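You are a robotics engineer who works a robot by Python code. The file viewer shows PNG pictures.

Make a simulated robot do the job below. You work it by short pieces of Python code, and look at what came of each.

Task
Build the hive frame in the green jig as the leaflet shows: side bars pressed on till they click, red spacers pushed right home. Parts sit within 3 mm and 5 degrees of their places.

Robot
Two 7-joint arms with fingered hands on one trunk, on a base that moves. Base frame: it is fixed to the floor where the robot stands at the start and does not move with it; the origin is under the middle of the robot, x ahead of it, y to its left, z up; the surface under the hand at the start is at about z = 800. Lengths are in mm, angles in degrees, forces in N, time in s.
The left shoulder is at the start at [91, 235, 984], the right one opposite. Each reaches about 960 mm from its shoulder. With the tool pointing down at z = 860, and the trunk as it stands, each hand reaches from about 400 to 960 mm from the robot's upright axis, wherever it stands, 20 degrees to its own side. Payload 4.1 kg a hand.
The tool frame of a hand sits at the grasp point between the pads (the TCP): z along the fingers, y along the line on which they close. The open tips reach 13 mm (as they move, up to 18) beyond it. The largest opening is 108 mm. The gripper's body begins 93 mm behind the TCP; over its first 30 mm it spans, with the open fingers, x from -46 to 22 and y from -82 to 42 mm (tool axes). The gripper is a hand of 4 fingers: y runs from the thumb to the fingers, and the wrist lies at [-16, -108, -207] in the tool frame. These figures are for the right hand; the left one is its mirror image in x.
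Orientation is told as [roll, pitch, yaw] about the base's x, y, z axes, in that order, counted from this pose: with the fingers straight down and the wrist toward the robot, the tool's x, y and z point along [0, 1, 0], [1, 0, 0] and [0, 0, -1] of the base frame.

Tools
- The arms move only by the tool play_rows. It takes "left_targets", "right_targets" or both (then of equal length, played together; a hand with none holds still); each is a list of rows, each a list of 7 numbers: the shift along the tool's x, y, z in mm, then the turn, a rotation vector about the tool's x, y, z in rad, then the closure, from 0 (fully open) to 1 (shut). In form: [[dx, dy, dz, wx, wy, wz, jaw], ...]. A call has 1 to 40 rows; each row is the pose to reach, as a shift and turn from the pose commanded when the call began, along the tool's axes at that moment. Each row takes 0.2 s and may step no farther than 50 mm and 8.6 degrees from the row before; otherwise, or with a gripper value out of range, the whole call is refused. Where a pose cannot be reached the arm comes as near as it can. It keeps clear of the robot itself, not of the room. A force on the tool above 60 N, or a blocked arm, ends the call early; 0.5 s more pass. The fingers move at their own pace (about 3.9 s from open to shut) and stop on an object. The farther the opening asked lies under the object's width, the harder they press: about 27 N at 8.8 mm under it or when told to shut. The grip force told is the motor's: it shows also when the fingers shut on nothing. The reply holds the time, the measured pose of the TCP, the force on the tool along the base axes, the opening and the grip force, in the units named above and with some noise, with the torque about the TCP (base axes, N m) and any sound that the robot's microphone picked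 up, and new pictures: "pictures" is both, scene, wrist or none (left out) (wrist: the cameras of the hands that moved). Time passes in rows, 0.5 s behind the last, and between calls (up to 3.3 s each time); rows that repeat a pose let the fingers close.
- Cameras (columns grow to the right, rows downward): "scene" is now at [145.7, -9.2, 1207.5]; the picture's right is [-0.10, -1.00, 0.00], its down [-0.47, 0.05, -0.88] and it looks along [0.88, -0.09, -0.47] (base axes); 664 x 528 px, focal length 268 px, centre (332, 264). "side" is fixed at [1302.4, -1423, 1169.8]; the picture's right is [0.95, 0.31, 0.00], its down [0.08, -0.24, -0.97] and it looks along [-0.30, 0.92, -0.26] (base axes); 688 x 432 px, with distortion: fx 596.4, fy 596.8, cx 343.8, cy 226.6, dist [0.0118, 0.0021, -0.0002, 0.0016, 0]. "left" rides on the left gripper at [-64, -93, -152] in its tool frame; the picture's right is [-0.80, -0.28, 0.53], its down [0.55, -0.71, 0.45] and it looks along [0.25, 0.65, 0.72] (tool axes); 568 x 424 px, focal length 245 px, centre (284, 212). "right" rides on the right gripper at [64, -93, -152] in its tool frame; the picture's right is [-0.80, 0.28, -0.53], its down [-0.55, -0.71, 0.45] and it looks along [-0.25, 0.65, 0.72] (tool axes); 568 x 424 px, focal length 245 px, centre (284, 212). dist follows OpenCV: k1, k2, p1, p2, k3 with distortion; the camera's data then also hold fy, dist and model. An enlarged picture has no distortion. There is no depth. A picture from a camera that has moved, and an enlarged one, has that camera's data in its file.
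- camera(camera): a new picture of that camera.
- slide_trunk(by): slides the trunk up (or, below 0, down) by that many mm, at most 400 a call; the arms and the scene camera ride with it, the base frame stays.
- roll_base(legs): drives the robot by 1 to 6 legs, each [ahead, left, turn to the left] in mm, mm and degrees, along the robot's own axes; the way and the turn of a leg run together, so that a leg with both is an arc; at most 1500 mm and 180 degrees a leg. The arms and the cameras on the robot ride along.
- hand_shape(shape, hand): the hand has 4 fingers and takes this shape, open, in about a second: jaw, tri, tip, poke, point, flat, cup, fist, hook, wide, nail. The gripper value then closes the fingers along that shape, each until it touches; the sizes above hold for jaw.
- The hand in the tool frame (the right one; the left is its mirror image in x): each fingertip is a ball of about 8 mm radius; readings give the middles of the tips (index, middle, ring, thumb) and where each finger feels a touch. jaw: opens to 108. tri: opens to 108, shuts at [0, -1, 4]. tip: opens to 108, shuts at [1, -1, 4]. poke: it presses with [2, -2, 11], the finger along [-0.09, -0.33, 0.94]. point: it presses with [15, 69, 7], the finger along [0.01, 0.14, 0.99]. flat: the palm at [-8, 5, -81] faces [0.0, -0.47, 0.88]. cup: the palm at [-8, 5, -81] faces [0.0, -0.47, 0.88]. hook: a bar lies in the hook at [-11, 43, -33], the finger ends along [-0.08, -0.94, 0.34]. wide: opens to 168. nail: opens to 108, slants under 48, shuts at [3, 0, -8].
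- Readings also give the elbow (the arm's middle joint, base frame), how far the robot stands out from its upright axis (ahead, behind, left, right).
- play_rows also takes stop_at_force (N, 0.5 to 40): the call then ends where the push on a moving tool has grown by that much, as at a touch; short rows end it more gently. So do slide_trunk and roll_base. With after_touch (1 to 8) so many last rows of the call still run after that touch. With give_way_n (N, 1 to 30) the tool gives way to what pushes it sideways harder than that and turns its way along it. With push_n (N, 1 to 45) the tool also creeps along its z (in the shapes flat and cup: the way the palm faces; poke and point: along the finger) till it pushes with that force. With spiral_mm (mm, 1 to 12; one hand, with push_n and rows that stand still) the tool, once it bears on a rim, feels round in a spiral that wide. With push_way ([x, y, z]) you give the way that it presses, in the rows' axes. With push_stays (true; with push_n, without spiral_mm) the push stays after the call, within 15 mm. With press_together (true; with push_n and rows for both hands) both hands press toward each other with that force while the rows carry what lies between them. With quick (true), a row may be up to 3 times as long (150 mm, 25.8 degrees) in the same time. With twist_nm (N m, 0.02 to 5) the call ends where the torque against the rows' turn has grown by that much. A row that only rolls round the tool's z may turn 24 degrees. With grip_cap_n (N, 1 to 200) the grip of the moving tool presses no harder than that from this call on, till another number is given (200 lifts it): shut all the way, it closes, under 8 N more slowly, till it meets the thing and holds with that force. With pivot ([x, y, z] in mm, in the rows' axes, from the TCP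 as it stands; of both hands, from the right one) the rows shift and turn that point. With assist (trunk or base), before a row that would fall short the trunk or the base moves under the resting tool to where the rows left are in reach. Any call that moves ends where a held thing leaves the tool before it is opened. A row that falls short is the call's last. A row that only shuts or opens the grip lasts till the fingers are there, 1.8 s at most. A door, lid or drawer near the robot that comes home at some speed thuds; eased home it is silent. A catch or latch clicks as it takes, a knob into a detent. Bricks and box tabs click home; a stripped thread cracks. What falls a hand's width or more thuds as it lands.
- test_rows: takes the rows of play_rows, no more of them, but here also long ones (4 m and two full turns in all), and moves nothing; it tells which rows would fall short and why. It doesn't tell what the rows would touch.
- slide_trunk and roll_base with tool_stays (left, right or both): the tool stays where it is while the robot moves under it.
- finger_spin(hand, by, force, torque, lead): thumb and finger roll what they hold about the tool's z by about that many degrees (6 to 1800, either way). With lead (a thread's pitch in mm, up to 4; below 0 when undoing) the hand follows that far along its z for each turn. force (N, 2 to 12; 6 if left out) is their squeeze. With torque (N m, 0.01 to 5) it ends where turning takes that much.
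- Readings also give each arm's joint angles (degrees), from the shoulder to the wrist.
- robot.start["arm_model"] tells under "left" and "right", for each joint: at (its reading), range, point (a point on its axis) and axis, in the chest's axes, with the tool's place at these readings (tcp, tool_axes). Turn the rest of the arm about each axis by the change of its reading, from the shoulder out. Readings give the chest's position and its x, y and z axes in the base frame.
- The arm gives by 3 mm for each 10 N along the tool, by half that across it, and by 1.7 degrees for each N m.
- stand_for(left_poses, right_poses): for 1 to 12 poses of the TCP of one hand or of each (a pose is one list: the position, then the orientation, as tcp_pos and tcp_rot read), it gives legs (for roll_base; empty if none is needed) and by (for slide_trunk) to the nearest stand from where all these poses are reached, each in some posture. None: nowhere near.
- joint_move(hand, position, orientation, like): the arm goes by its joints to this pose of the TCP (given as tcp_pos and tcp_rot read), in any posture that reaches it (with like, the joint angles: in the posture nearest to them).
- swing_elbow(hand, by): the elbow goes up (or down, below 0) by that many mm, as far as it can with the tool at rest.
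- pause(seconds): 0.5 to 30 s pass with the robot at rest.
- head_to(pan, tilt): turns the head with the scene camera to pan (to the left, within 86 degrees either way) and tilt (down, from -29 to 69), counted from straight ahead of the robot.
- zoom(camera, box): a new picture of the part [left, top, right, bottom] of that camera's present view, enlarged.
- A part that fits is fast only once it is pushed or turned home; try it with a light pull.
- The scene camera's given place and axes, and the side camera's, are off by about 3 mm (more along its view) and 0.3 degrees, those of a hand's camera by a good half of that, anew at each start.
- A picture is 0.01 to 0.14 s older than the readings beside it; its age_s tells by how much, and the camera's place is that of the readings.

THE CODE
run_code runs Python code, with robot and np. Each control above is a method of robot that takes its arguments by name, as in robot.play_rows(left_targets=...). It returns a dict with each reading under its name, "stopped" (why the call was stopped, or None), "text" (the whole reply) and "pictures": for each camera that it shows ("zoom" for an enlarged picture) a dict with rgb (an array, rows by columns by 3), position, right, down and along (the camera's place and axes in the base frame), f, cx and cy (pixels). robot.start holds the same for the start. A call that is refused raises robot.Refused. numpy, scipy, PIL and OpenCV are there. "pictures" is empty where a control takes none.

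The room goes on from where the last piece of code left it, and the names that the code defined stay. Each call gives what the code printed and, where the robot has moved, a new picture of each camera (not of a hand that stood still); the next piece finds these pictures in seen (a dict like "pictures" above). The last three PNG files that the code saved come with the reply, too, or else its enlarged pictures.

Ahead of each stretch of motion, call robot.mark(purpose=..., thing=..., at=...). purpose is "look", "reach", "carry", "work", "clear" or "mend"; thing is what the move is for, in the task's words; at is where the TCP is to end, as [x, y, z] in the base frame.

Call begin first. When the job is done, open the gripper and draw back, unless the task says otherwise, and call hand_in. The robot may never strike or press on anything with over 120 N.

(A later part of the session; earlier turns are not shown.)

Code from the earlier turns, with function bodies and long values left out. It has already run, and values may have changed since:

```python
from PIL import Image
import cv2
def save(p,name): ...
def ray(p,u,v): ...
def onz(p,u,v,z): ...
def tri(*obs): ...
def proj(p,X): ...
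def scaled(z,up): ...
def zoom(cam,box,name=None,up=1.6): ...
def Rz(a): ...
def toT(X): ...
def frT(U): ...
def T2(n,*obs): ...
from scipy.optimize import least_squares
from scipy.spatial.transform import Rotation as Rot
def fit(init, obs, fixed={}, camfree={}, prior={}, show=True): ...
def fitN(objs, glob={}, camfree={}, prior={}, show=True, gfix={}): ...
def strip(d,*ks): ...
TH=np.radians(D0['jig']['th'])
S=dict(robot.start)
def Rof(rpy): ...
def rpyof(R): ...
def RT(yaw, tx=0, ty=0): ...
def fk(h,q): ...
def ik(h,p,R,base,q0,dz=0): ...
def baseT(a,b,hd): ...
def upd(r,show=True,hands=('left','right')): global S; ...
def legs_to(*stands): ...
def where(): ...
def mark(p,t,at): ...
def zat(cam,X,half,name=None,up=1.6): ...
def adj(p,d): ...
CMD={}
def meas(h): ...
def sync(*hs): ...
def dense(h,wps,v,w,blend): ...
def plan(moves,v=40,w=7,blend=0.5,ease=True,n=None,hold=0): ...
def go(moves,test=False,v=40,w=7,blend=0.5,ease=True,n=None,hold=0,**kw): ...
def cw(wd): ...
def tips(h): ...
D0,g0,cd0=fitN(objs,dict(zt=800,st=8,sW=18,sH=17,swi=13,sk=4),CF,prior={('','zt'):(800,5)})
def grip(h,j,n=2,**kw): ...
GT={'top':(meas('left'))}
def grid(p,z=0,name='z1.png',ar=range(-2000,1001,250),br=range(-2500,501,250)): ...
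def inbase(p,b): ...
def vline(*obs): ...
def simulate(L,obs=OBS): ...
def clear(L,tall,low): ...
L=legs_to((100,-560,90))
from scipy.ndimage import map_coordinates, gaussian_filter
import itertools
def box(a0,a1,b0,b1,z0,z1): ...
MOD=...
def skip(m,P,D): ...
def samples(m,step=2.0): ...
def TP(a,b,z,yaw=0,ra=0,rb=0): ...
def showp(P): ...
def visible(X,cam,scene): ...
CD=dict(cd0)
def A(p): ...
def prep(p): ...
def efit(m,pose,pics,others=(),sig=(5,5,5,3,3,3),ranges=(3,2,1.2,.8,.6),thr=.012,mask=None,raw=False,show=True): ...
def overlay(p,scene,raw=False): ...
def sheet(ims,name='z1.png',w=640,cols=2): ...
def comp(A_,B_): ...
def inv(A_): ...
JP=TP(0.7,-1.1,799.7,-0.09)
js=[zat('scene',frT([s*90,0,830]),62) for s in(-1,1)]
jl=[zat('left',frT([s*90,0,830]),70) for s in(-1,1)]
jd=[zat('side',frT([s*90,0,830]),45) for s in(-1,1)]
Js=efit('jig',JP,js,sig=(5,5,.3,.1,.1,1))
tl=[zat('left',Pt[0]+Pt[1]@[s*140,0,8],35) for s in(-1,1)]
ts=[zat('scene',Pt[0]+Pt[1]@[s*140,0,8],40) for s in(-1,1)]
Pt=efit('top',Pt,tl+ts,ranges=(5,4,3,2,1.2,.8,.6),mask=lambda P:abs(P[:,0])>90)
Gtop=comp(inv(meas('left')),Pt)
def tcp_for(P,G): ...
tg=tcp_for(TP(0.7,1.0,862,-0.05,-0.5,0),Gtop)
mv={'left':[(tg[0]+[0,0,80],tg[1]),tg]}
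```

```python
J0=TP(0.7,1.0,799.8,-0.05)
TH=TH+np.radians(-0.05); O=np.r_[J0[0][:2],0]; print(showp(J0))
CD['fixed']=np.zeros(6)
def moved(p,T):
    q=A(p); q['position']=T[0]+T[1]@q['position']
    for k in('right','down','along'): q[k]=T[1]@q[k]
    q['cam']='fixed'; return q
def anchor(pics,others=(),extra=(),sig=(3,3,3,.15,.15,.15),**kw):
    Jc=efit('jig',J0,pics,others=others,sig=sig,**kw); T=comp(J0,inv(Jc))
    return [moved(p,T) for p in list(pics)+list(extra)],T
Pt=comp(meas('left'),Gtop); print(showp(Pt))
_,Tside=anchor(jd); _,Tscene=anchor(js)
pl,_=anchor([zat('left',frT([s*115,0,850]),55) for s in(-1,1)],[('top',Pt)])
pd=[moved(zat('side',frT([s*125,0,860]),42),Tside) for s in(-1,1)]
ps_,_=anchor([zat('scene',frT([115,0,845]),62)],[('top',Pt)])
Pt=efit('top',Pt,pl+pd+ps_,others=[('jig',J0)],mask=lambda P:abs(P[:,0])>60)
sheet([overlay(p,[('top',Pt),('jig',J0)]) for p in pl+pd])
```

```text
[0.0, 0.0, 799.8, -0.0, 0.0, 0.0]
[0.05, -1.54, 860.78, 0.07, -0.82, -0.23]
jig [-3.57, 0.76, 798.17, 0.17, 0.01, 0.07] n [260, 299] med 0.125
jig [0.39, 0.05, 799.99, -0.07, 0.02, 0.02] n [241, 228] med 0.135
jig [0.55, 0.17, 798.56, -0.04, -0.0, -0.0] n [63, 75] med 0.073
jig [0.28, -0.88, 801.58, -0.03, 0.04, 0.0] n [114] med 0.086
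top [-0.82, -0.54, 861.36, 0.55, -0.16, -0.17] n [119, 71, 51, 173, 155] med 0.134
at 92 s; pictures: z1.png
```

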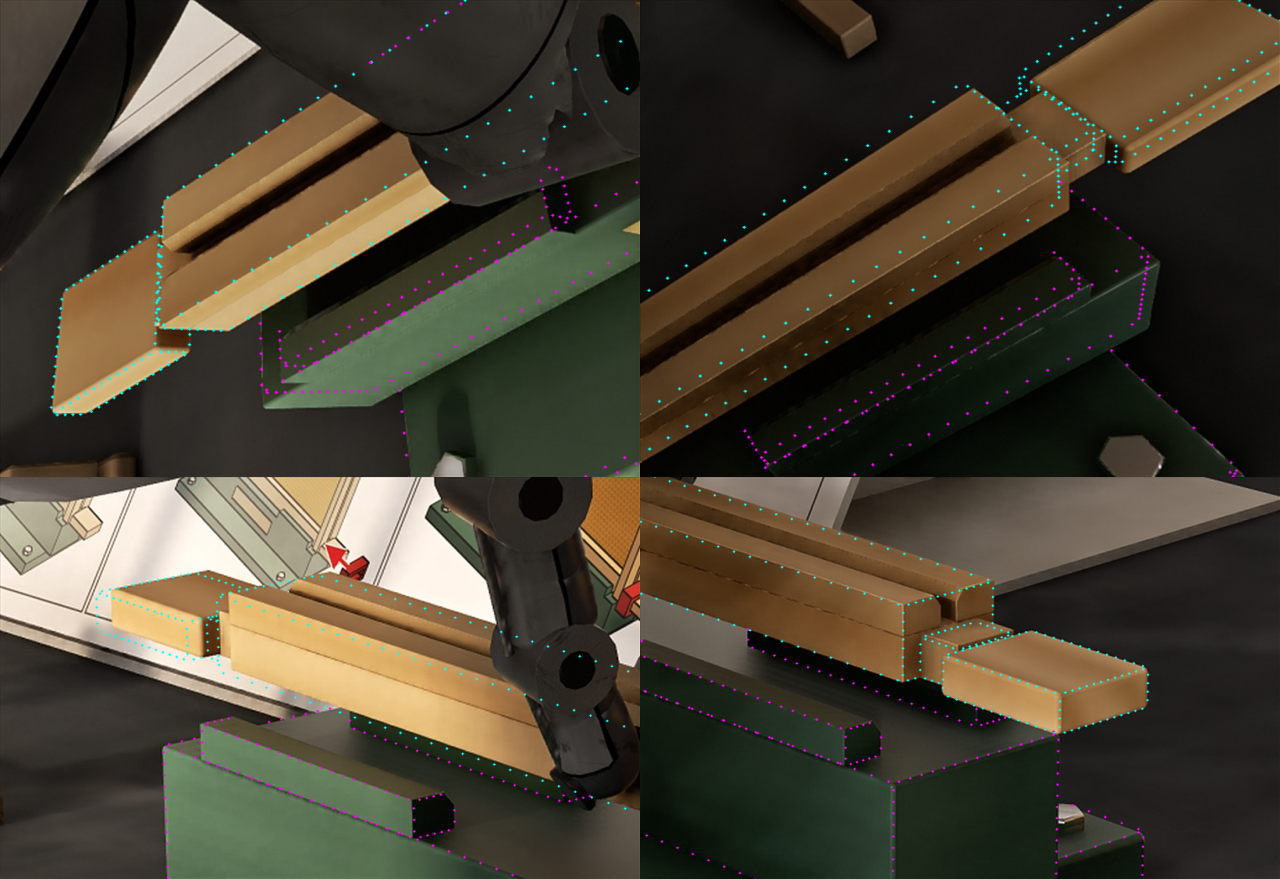

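```python
def grads(p,mm):
    key=('G',round(mm,1))
    if key not in p:
        g=[gaussian_filter(c,mm) for c in prep(p)]; p[key]=(np.stack([np.gradient(c,axis=1) for c in g],-1)*mm,np.stack([np.gradient(c,axis=0) for c in g],-1)*mm)
    return p[key]
def coarse(m,pose,pics,others=(),rng_=(6,6,6),step=.75,mask=None):
    P,D=samples(m); t,R=pose; X=P@R.T+t
    g=np.array(list(itertools.product(*[np.arange(-r,r+.01,step) if r>0 else [0] for r in rng_]))); score=np.zeros(len(g))
    for p in pics:
        q=A(p); H,W=q['rgb'].shape[:2]; uv=proj(q,X); ok=visible(X,q['position'],[(m,pose)]+list(others))&(uv[:,0]>30)&(uv[:,0]<W-30)&(uv[:,1]>30)&(uv[:,1]<H-30)
        if mask is not None: ok&=mask(P)
        if ok.sum()<3: continue
        Xo=X[ok]; u0=uv[ok]; sc_=q['f']/np.median((Xo-q['position'])@q['along']); gx,gy=grads(p,max(1,sc_*.4))
        e=proj(q,Xo+D[ok]@R.T*.5)-u0; e/=np.linalg.norm(e,axis=1)[:,None]
        Jm=np.stack([proj(q,Xo+Rz(TH)[:,k])-u0 for k in range(3)],-1)
        U=u0[None]+np.einsum('nij,gj->gni',Jm,g); iu=np.clip(U[...,0].astype(int),0,W-1); iv=np.clip(U[...,1].astype(int),0,H-1)
        G=np.linalg.norm(-gx[iv,iu]*e[None,:,1,None]+gy[iv,iu]*e[None,:,0,None],axis=-1)
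        score+=np.sqrt(np.minimum(G,.15)).sum(1)
    score=score/score.max()-.06*((g/np.maximum(rng_,1e-6))**2).sum(1)
    return t+Rz(TH)@g[score.argmax()],R
def cfit(m,pose,pics,others=(),rng_=(6,6,6),mask=None,**kw):
    return efit(m,coarse(m,pose,pics,others,rng_,mask=mask),pics,others=others,mask=mask,ranges=(2,1.5,1,.7,.6),**kw)
def anchor(pics,others=(),extra=(),sig=(2,2,2,.15,.15,.15),**kw):
    Jc=cfit('jig',J0,pics,others=others,sig=sig,**kw); T=comp(J0,inv(Jc))
    return [moved(p,T) for p in list(pics)+list(extra)],T
Pt=comp(meas('left'),Gtop)
pl,Tl=anchor([zat('left',frT([s*115,0,840]),62) for s in(-1,1)],[('top',Pt)])
Pt=cfit('top',Pt,pl+pd+ps_,others=[('jig',J0)],mask=lambda P:abs(P[:,0])>70)
sheet([overlay(p,[('top',Pt),('jig',J0)]) for p in pl+pd+ps_])
```

```text
jig [0.55, -2.78, 798.71, 0.06, 0.03, -0.01] n [117, 131] med 0.089
top [-0.81, 0.92, 861.37, -0.15, -0.28, -0.17] n [128, 137, 117, 166, 156] med 0.175
at 92 s; pictures: z1.png
```

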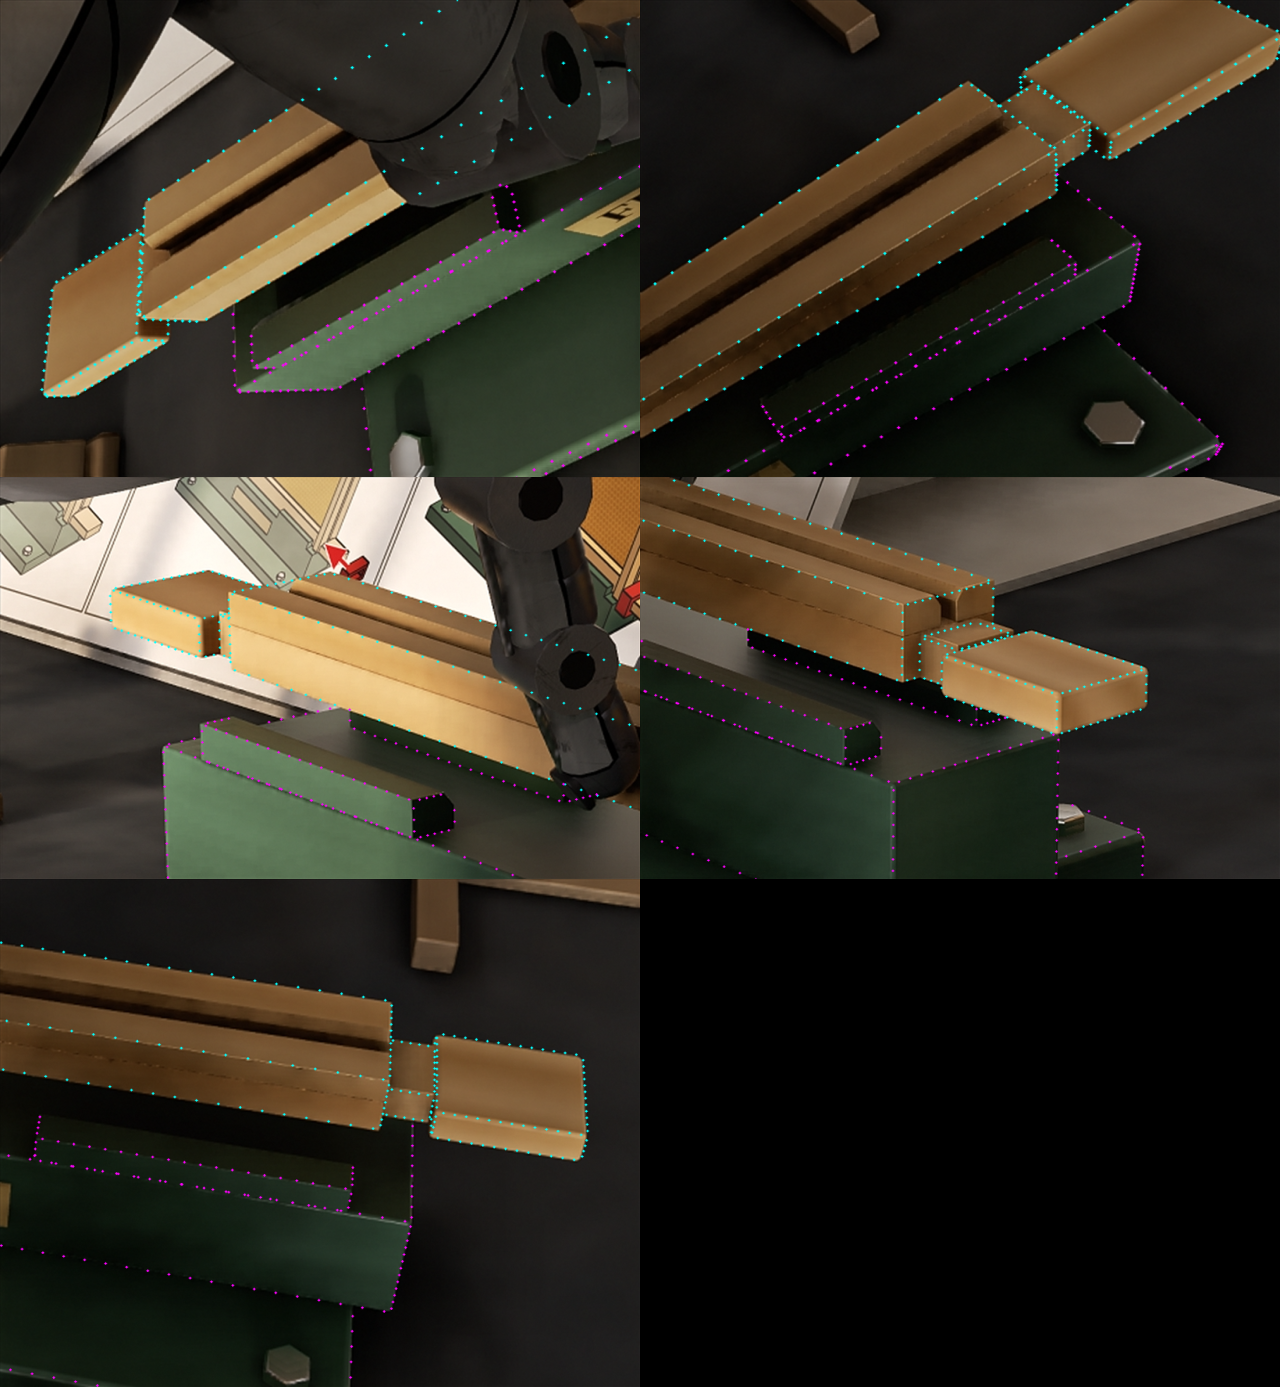

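```python
def rel(h,Pnow,Pto): return comp(Pto,comp(inv(Pnow),CMD[h]))
w1_=rel('left',Pt,TP(0,0,856)); w2_=rel('left',Pt,TP(0,0,843.6))
mark('carry','top bar',w2_[0])
r=go({'left':[w1_,w2_]},v=4,blend=.2,stop_at_force=3)
```

```text
t 94.3 stopped: stopped in row 7 (left hand): the force on the tool changed by as much as was asked; the commanded pose now lies on the row's line, as far along as the tool got
   left_touch : [[-8.8, 12.1, 4.4], [10.4, 11.8, 4.5], [26.9, 11.1, 0.0], [1.1, -14.5, 3.7]]
   left joints allow a turn about the tool's z of : [260.0, -70.0]
   stops so far : 1
   stopped in row 7 (left hand) : the force on the tool changed by as much as was asked; the commanded pose now lies on the row's line, as far along as the tool got
   left T [  5.3   0.3 858.1] yaw,ra,rb [-0.4  0.8 -0.3] F [-1.   0.2 -0.1] M [0.0, 0.0, 0.03] w 21.5 gf 14.1
at 94 s; pictures: scene, left, side
```

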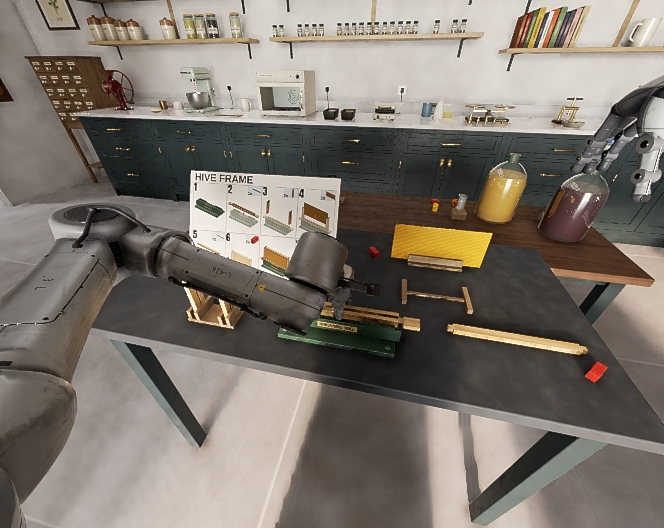

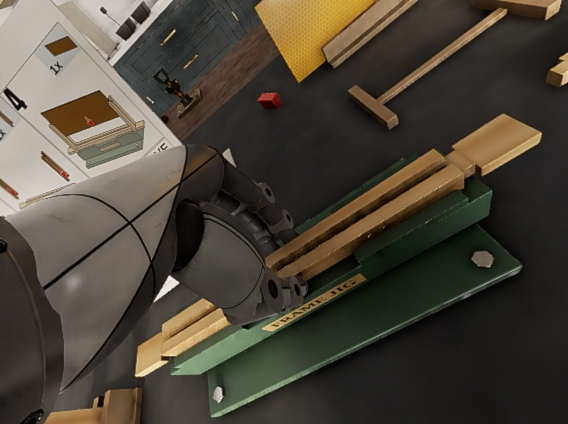

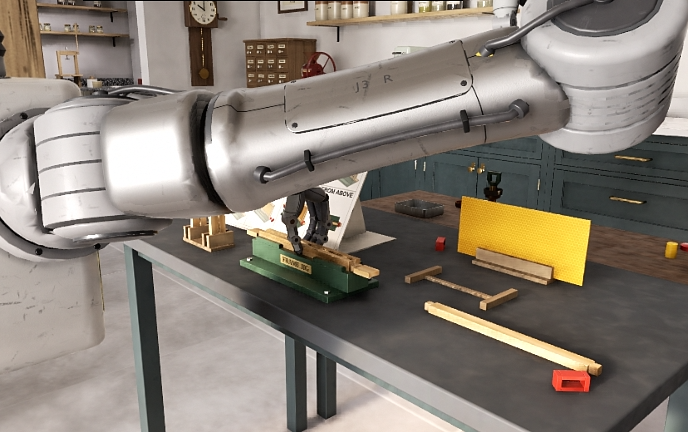

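```python
Pt=TP(0,0,844.8)
pl,Tl=anchor([zat('left',frT([s*115,0,835]),62) for s in(-1,1)],[('top',Pt)])
pd=[moved(zat('side',frT([s*125,0,850]),42),Tside) for s in(-1,1)]
ps_,_=anchor([zat('scene',frT([115,0,840]),62)],[('top',Pt)])
Pt=cfit('top',Pt,pl+pd+ps_,others=[('jig',J0)],rng_=(3,1.5,1.5),mask=lambda P:abs(P[:,0])>70)
sheet([overlay(p,[('top',Pt),('jig',J0)]) for p in pd])
```

```text
jig [1.15, -0.65, 799.92, 0.02, 0.05, 0.04] n [131, 180] med 0.082
jig [0.09, -0.93, 801.4, -0.01, 0.02, 0.0] n [144] med 0.083
top [0.18, -0.06, 845.01, -0.15, -0.28, 0.0] n [113, 140, 98, 163, 147] med 0.158
at 94 s; pictures: z1.png
```

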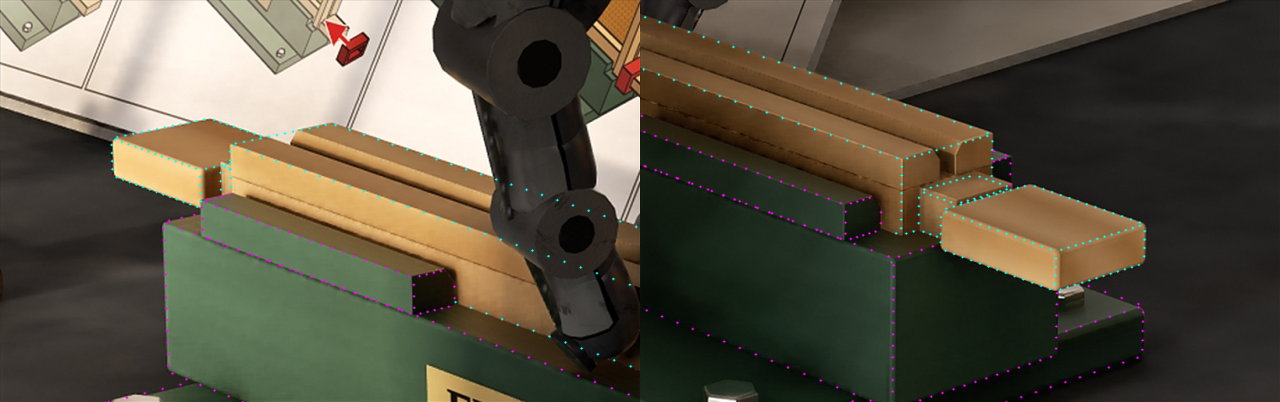

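```python
mark('clear','top bar',frT([5,0,900]))
r=grip('left',cw(42),n=1)
pg=frT([-259.0,-31.2,926])
mv={'left':[(frT([5,0,905]),RT(0)),(frT([-150,-20,995]),RT(-70)),(frT([-259,-31.2,990]),RT(-90)),(frT([-259,-31.2,962]),RT(-90))]}
go(mv,test=True)
mark('reach','side bar',pg)
r=go(mv); print(toT(S['left_elbow']),S['left_joint angles'])
```

```text
t 95.8 stopped: None
   left_mean force : [0.18, 0.12, 0.28]
   right_mean force : [-0.18, 0.1, 0.0]
   left joints allow a turn about the tool's z of : [260.0, -70.0]
   stops so far : 1
   left T [  5.3   0.2 858. ] yaw,ra,rb [-0.4  0.9 -0.3] F [ 0.9  0.5 -1.1] M [-0.01, 0.02, 0.0] w 41.5 gf 0.1
   tips [[-9.4, 28.8, 3.9], [10.3, 29.3, 3.4], [28.2, 29.7, 0.7], [2.2, -29.1, 3.0]]
17 every row is in reach
left fingertips at the last pose, as now bent (base frame): [[704.0, -374.0, 959.0], [713.0, -358.0, 959.0], [722.0, -342.0, 963.0], [659.0, -336.0, 960.0]]
t 100.2 stopped: None
   left joints allow a turn about the tool's z of : [140.0, -190.0]
   stops so far : 1
   left T [-258.4  -34.1  964.2] yaw,ra,rb [-89.9   0.2   0.2] F [ 0.1  0.5 -0.7] M [-0.02, -0.01, -0.01] w 41.7 gf 0.2
[-499.  -339.5 1167. ] [72.2, 90.5, -57.8, 109.2, 134.0, -73.7, -56.0]
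at 100 s; pictures: scene, left, side
```

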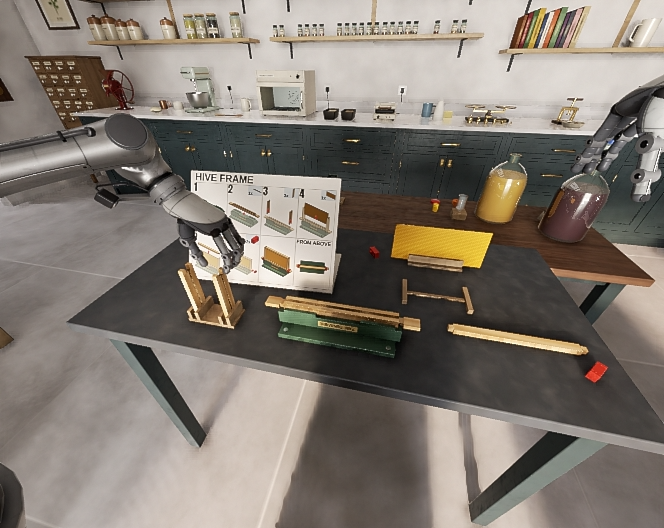

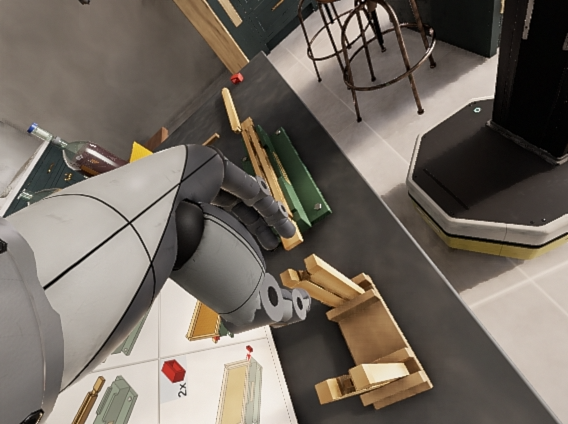

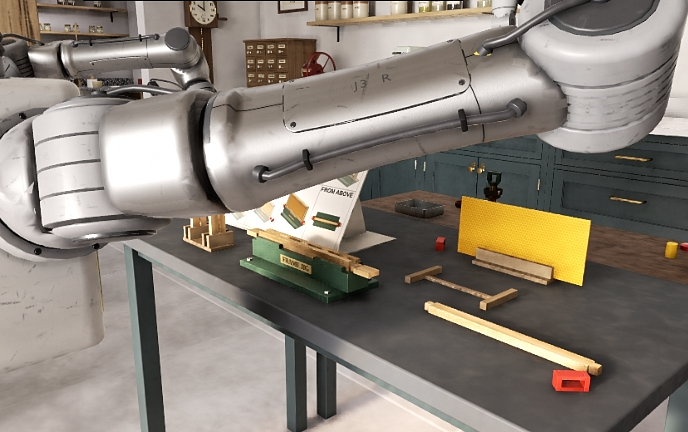

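```python
js,Tscene=anchor([zat('scene',frT([s*115,0,840]),62) for s in(-1,1)],[('top',Pt)])
pd=[moved(zat('side',frT([s*125,0,850]),42),Tside) for s in(-1,1)]
Pt=cfit('top',Pt,pd+js,others=[('jig',J0)],rng_=(3,1.5,0),sig=(3,1,.2,.5,.1,.05),mask=lambda P:abs(P[:,0])>70)
sl=[zat('left',frT([[-260,-31,944],[-260,-31,830]]),22),zat('left',frT([[-340,-31,944],[-340,-31,830]]),22)]
ss=[zat('scene',frT([[-260,-31,944],[-260,-31,830],[-340,-31,944]]),25)]
up=lambda P:P[:,2]>30
B2=cfit('side',TP(-259.5,-31,805.8),[sl[0]]+ss,mask=up,sig=(4,4,2,1,.5,1)); B1=cfit('side',TP(-339.5,-31,805.8),[sl[1]]+ss,others=[('side',B2)],mask=up,sig=(4,4,2,1,.5,1))
sheet([overlay(p,[('side',B2),('side',B1)]) for p in sl+ss])
```

```text
jig [0.39, 0.38, 800.07, -0.06, 0.18, -0.0] n [154, 149] med 0.137
top [0.24, -0.25, 844.98, -0.17, -0.47, -0.0] n [95, 165, 134, 146] med 0.138
side [-258.12, -31.3, 807.43, 0.15, -0.04, 0.04] n [88, 112] med 0.091
side [-337.95, -30.97, 807.04, 0.25, -0.13, -0.12] n [107, 119] med 0.079
at 100 s; pictures: z1.png
```

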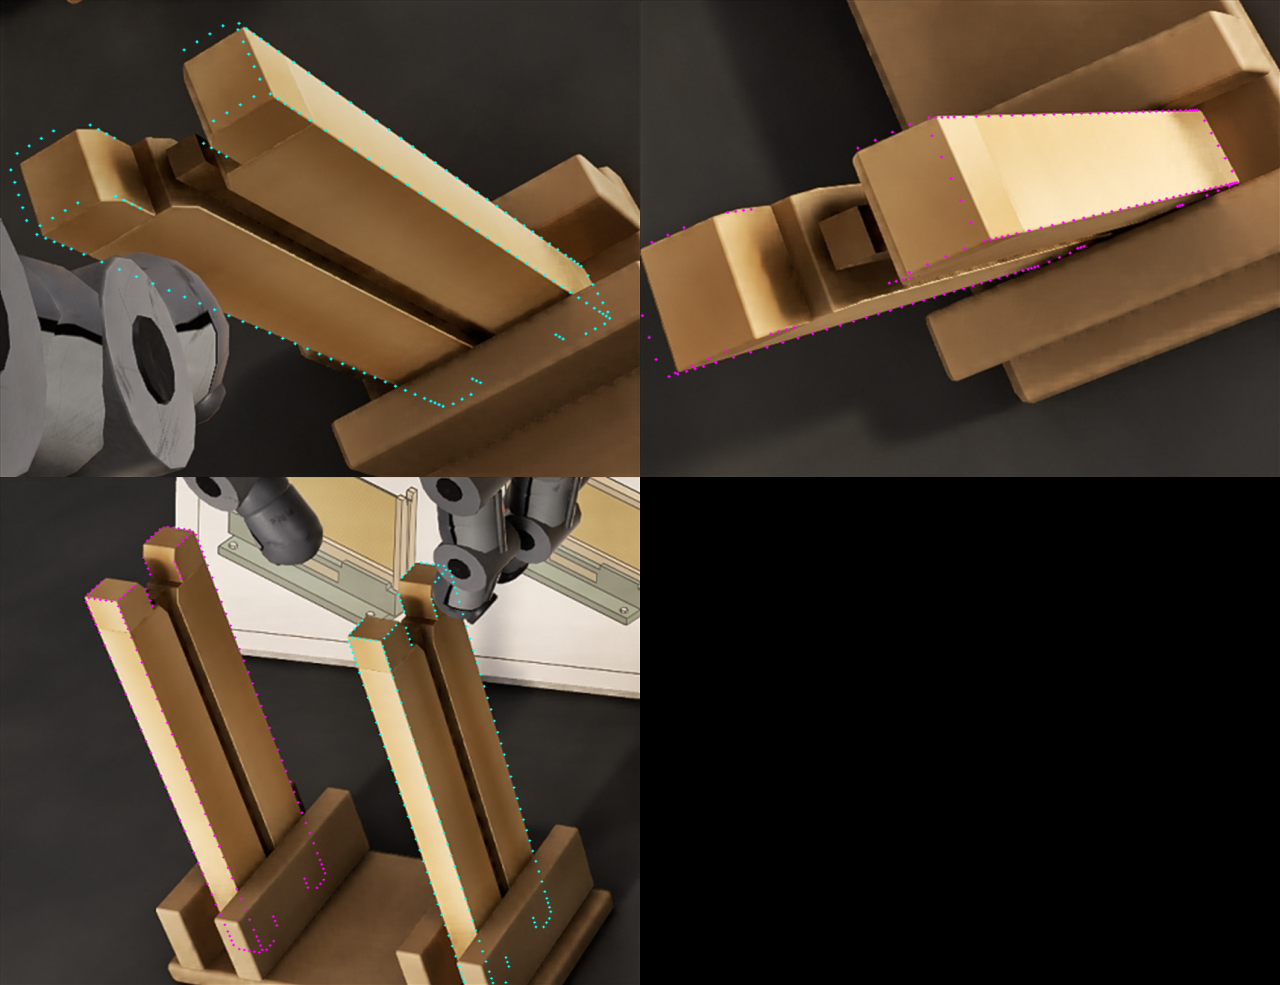

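```python
sync('left'); pg=frT([-257.4,-31.8,926.5])
mark('reach','side bar',pg)
r=go({'left':[(pg,RT(-90),cw(26))]},v=14)
r=grip('left',1.0,grip_cap_n=200)
```

```text
t 101.7 stopped: None
   left joints allow a turn about the tool's z of : [140.0, -190.0]
   stops so far : 1
   left T [-256.8  -30.5  925.3] yaw,ra,rb [-89.9  -0.    0.2] F [ 0.4 -0.2  0.2] M [0.02, -0.02, 0.01] w 26.2 gf 0.0
t 103.8 stopped: None
   left_mean force : [-0.13, -0.02, 0.15]
   left_touch : [[-7.3, 5.0, 4.1], [9.5, 4.7, 3.9], None, [0.2, -5.0, 2.9]]
   right_mean force : [0.13, 0.01, 0.02]
   left joints allow a turn about the tool's z of : [140.0, -190.0]
   stops so far : 1
   left T [-256.8  -30.8  925.5] yaw,ra,rb [-89.8  -0.    0.2] F [0.4 0.3 0.5] M [-0.03, 0.01, -0.03] w 4.2 gf 27.4
   tips [[-7.3, 9.0, 3.5], [10.7, 10.2, 3.7], [28.1, 3.4, -0.1], [-0.9, -10.0, 2.3]]
at 104 s; pictures: scene, left, side
```

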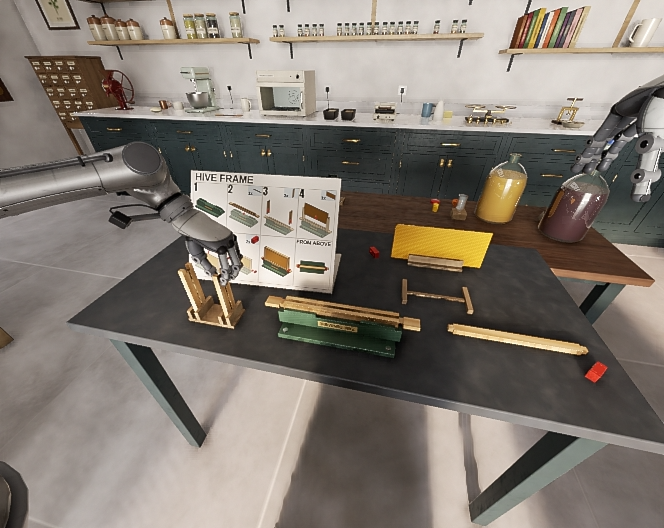

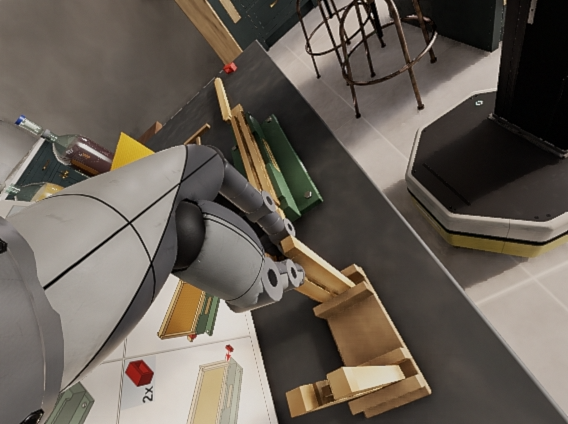

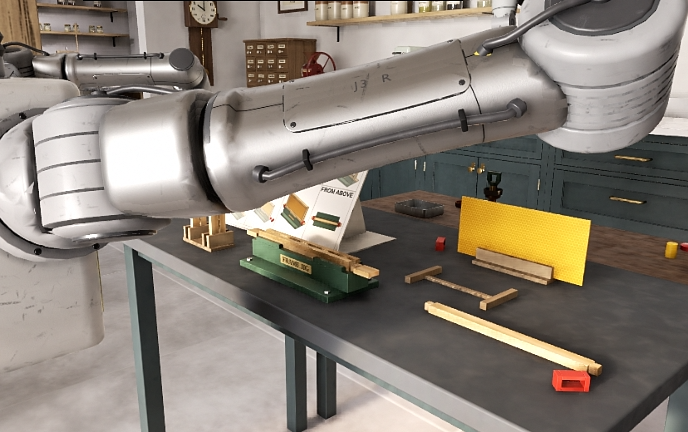

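```python
Gs=comp(inv(meas('left')),TP(-257.2,-31.5,806.5))
off=CMD['left'][0]-meas('left')[0]
mv={'left':[(CMD['left'][0]+[0,0,85],RT(-90)),(frT([100,0,1012]),RT(-90)),(frT([135.7,0,990]),RT(-90))]}
go(mv,test=True)
mark('carry','side bar',frT([135.5,0,964]))
r=go(mv,blend=.4); print(toT(S['left_elbow']),S['left_joint angles'])
```

```text
15 every row is in reach
left fingertips at the last pose, as now bent (base frame): [[1045.0, -531.0, 985.0], [1055.0, -516.0, 985.0], [1059.0, -498.0, 989.0], [1032.0, -516.0, 987.0]]
t 108.0 stopped: None
   left_touch : [[-9.1, 4.2, 4.3], [10.6, 5.1, 4.7], None, [-1.2, -4.7, 2.7]]
   left joints allow a turn about the tool's z of : [160.0, -190.0]
   stops so far : 1
   left T [135.9   2.5 990.5] yaw,ra,rb [-89.8  -0.1   0.2] F [-0.  -0.1  0.7] M [0.03, 0.01, -0.02] w 3.6 gf 27.1
[-286.2 -128.5 1172.7] [94.2, 46.6, -68.3, 108.7, 109.2, -57.4, -8.8]
at 108 s; pictures: scene, left, side
```

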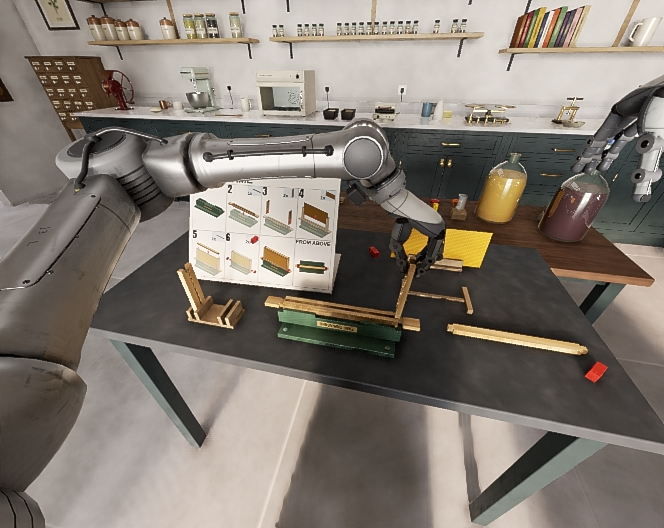

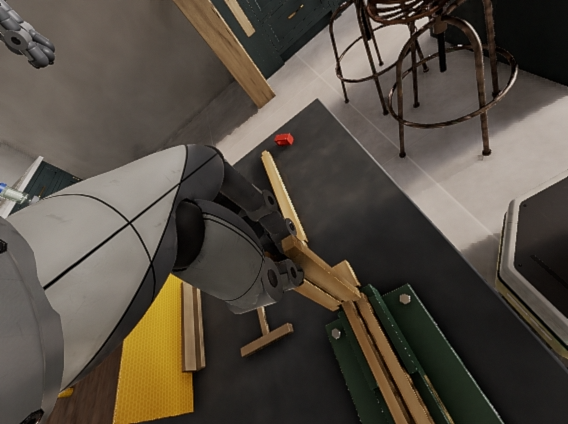

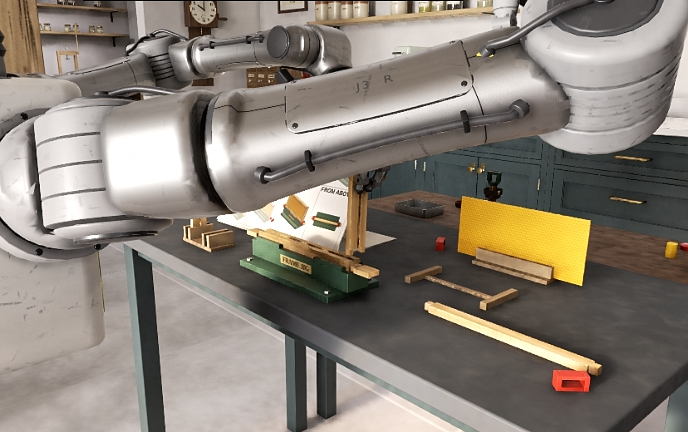

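```python
Ps=comp(meas('left'),Gs); print(showp(Ps))
sc0=[('top',Pt),('side',Ps)]
qs,Tscene=anchor([zat('scene',frT([s*115,0,840]),62) for s in(-1,1)],sc0,extra=[zat('scene',frT([[135,0,845],[135,0,1000]]),20)])
ql,Tl=anchor([zat('left',frT([100,0,840]),75)],sc0,extra=[zat('left',frT([[135,0,845],[135,0,980]]),22)])
qd=[moved(zat('side',frT([[135,0,845],[135,0,980]]),10),Tside),moved(zat('side',frT([135,0,868]),32),Tside)]
Ps=cfit('side',Ps,[qs[2],ql[1]]+qd,others=[('jig',J0),('top',Pt)],mask=lambda P:P[:,2]<100,sig=(4,4,3,3,3,3))
sheet([overlay(p,[('side',Ps),('top',Pt),('jig',J0)]) for p in [qs[2],ql[1]]+qd])
```

```text
[135.47, 1.6, 871.5, 0.0, -0.1, -0.0]
jig [0.37, 0.52, 800.03, -0.05, 0.17, -0.01] n [157, 143] med 0.127
jig [0.43, -0.96, 799.1, -0.04, -0.22, -0.02] n [224] med 0.112
side [126.91, 4.03, 872.57, -2.51, 0.72, 3.56] n [91, 90, 93, 42] med 0.101
at 108 s; pictures: z1.png
```

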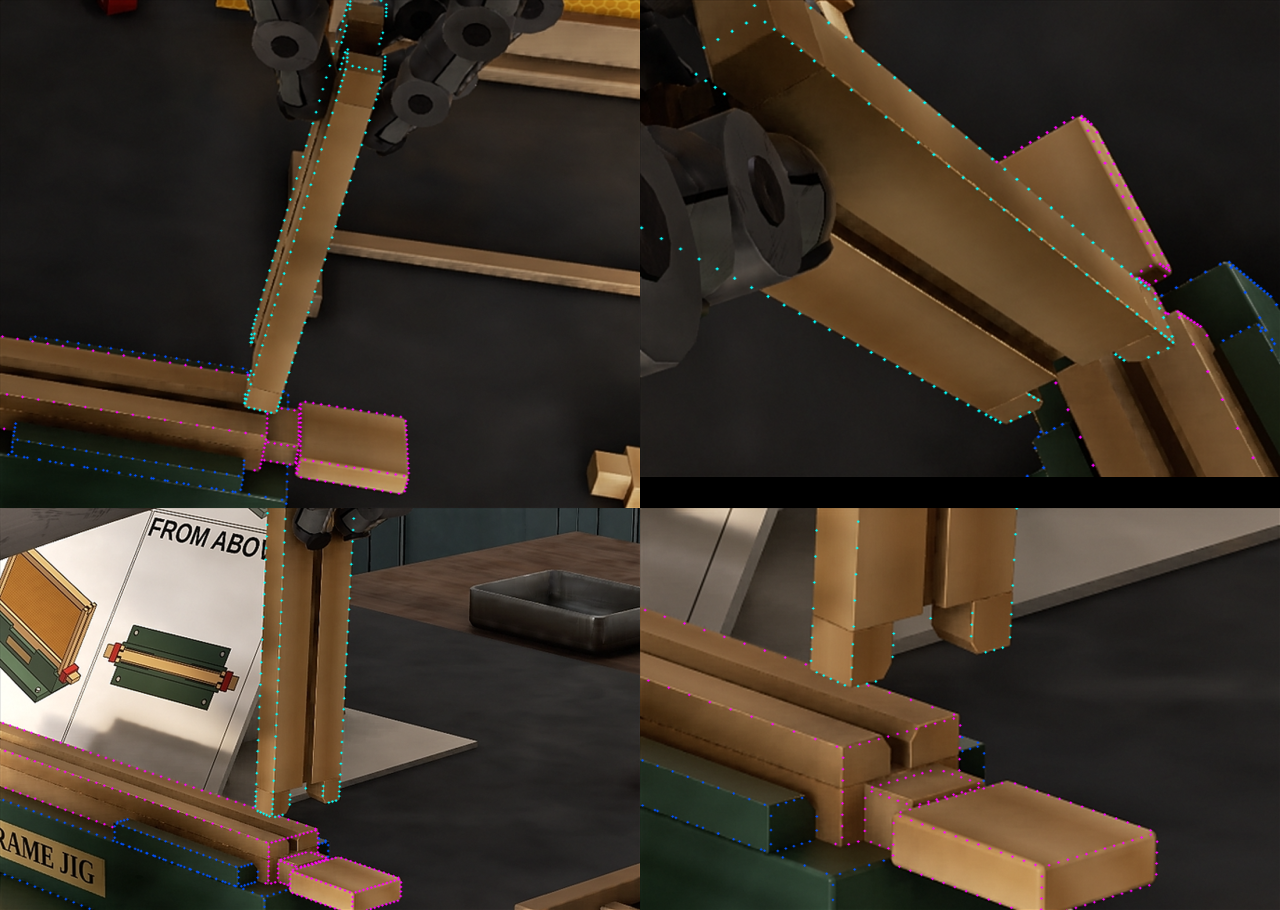

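```python
tgt=TP(135.7,-0.6,863.5,-0.17)
w_=rel('left',Ps,tgt)
r=go({'left':[w_]},n=4)
def meas_side(Ps,a,extra_sc=[],h='left',pic=True,rng_=(4,4,3)):
    global Tscene
    sc0=[('top',Pt),('side',Ps)]+extra_sc; z0=Ps[0][2]
    qs,Tscene=anchor([zat('scene',frT([s*115,0,840]),62) for s in(-1,1)],sc0,extra=[zat('scene',frT([[a,0,845],[a,0,z0+125]]),15),zat('scene',frT([a,0,862]),45)],show=False)
    qd=[moved(zat('side',frT([[a,0,845],[a,0,z0+110]]),10),Tside),moved(zat('side',frT([a,0,865]),32),Tside)]
    pics=qs[2:]+qd
    if h:
        ql,Tl=anchor([zat(h,frT([a*.7,0,840]),75)],sc0,extra=[zat(h,frT([[a,0,845],[a,0,z0+100]]),22)],show=False); pics=pics+ql[1:]
    Ps=cfit('side',Ps,pics,others=[('jig',J0),('top',Pt)]+extra_sc,rng_=rng_,mask=lambda P:P[:,2]<100,sig=(4,4,3,3,3,3))
    if pic: sheet([overlay(p,[('side',Ps),('top',Pt),('jig',J0)]) for p in [qs[3],qd[1]]])
    return Ps
Ps=meas_side(tgt,135)
```

```text
t 109.3 stopped: None
   left_touch : [[-10.1, 2.6, 4.0], [11.5, 4.9, 3.9], None, [-1.5, -6.5, 2.9]]
   left joints allow a turn about the tool's z of : [170.0, -190.0]
   stops so far : 1
   left T [136.8  -1.4 980.4] yaw,ra,rb [-87.7  -0.7  -3.4] F [-0.4 -0.1  0. ] M [-0.01, 0.01, 0.0] w 3.3 gf 27.3
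side [135.72, -1.68, 863.04, -2.54, -0.17, -0.25] n [91, 67, 93, 48, 88] med 0.099
at 109 s; pictures: scene, left, side, z1.png
```

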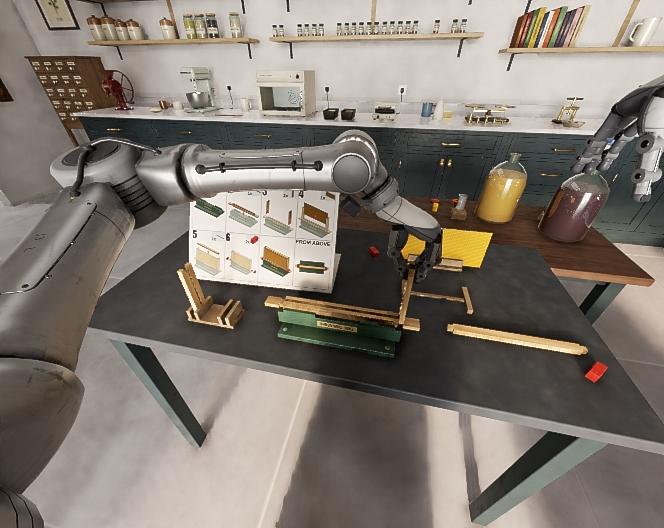

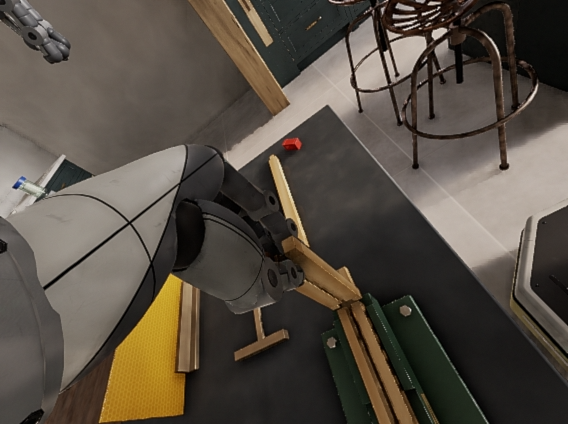

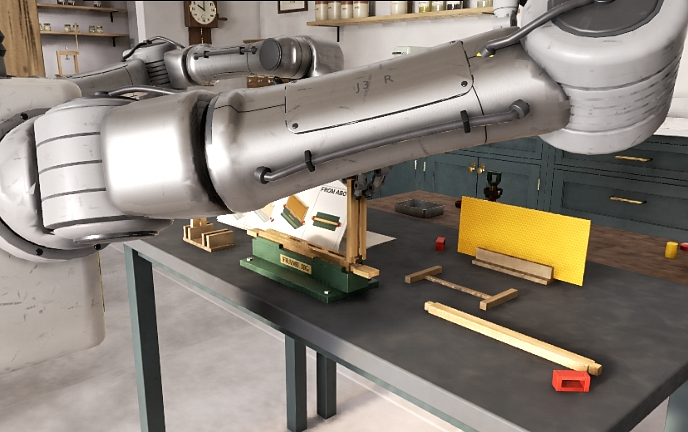

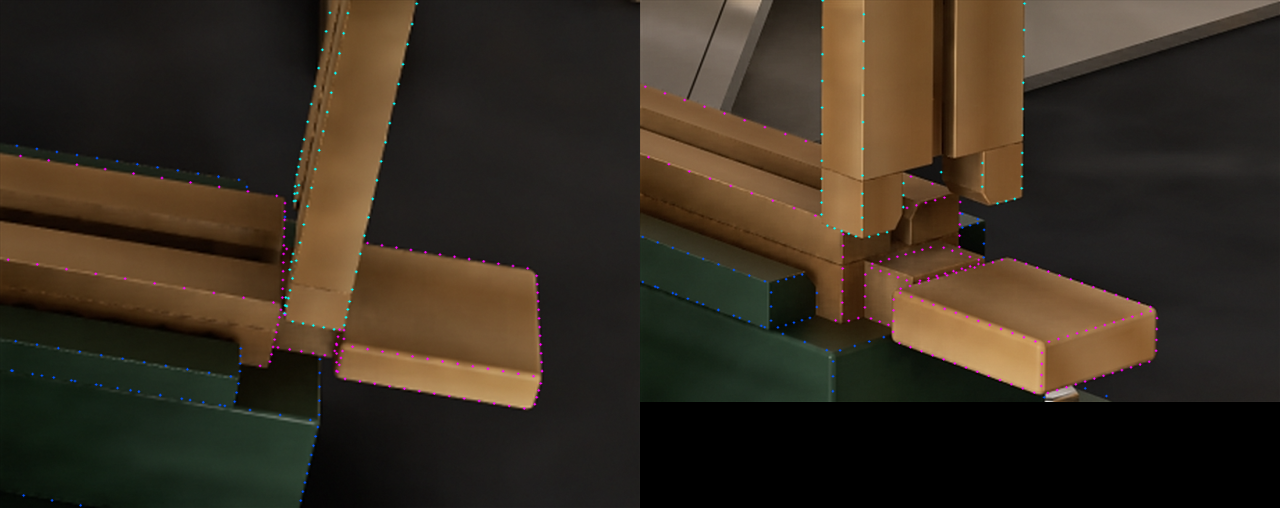

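```python
w1_=rel('left',Ps,TP(135.8,-0.7,861.8,0.2)); w2_=rel('left',Ps,TP(135.6,-0.7,844.5,0.2))
mark('work','side bar',w2_[0])
r=go({'left':[w1_,w2_]},v=3,w=1.5,blend=.2,stop_at_force=7)
print(r['text'][-600:])
zz=Ps[0][2]+S['left_tcp_pos'][2]-980.4
Ps=meas_side(TP(135.6,-.7,zz,0),135)
```

```text
t 111.8 stopped: None
   left_touch : [[-7.8, 3.8, 3.7], [9.9, 5.1, 3.1], None, [-0.5, -6.6, 3.1]]
   left joints allow a turn about the tool's z of : [170.0, -190.0]
   stops so far : 1
   left T [138.    0.4 962.3] yaw,ra,rb [-85.1  -0.5  -3.4] F [0.2 0.1 3.5] M [-0.02, 0.02, -0.02] w 3.3 gf 26.8
p_force: 0.0
right_shape: jaw
right_fingertips: [[9.1, 60.6, 3.7], [-10.6, 61.5, 3.9], [-28.1, 62.2, -0.1], [-7.2, -60.4, 1.9]]
right_joint angles: [84.0, 72.0, -34.0, 90.9, -101.5, 101.1, -145.9]
right_elbow: [1337.4, -960.4, 1178.1]
left joints allow a turn about the tool's z of: [170.0, -190.0]
trunk travel left (down, up): [-575.0, 365.0]
robot x, y, heading: [719.2, -985.6, 60.2]
stands out: [688.0, 289.0, 453.0, 604.0]
chest position: [724.5, -981.3, 1068.4]
chest axes: [[0.4979, 0.8672, -0.004], [-0.8672, 0.4979, 0.001], [0.0029, 0.003, 1.0]]
head pan, tilt: [12.0, 35.9]
stops so far: 1
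side [135.69, 0.18, 846.13, 1.06, 0.47, 0.05] n [80, 66, 82, 49, 80] med 0.088
at 112 s; pictures: scene, left, side, z1.png
```

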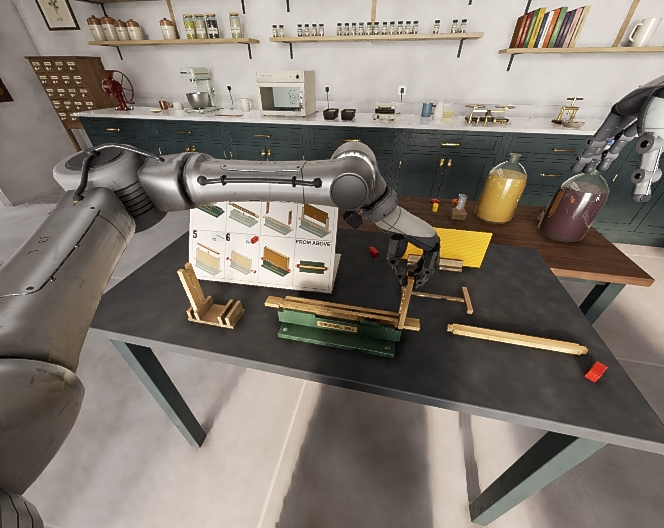

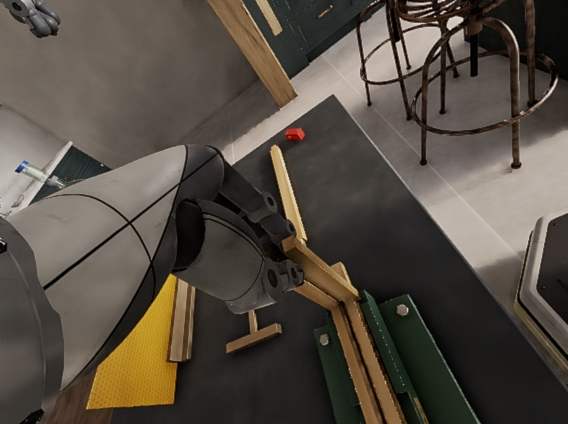

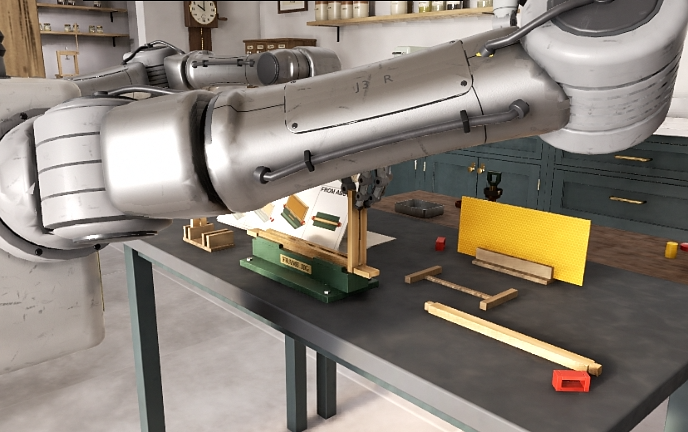

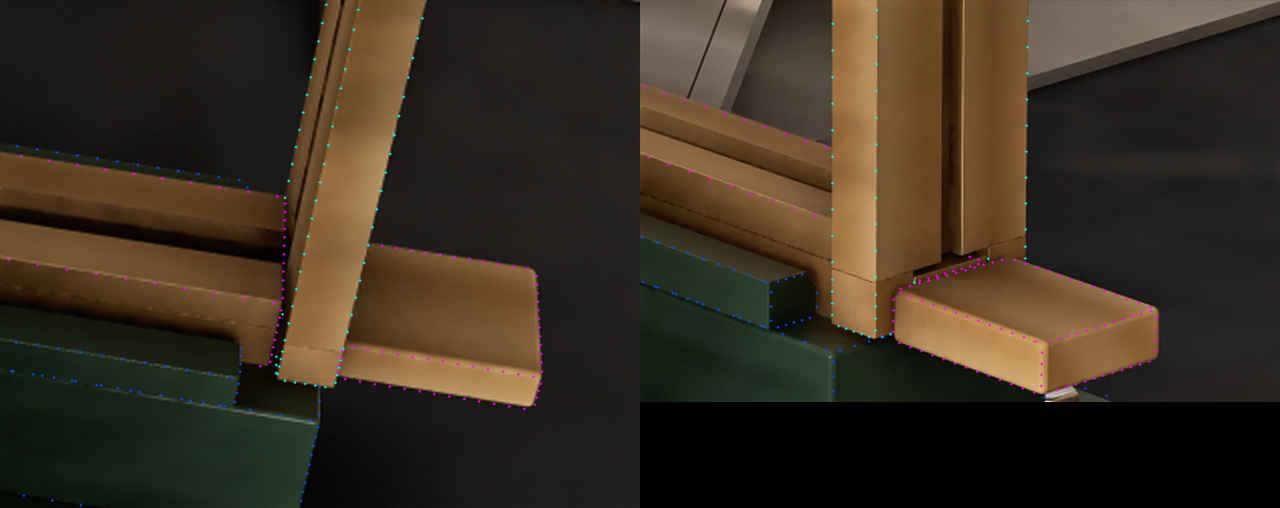

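```python
r=go({'left':[(CMD['left'][0]+[0,0,-8],None)]},n=5,ease=False,stop_at_force=22)
print([l for l in r['text'].split('\n') if 'sound' in l.lower() or 'click' in l.lower()])
Ps=meas_side(TP(135.6,0,845,0),135,rng_=(1.5,1.5,1.5))
```

```text
t 113.3 stopped: None
   left_touch : [[-7.4, 3.9, 4.1], [10.0, 5.1, 3.3], None, [-1.2, -6.0, 3.3]]
   left joints allow a turn about the tool's z of : [170.0, -190.0]
   heard : snap
   stops so far : 1
   left T [138.   0. 962.] yaw,ra,rb [-85.   -0.4  -3.4] F [-1.8  0.7 16.7] M [-0.01, 0.02, 0.0] w 3.7 gf 26.2
[]
side [135.52, -0.22, 845.15, 1.07, 0.24, 0.46] n [79, 68, 80, 47, 78] med 0.077
at 113 s; pictures: scene, side, z1.png
```

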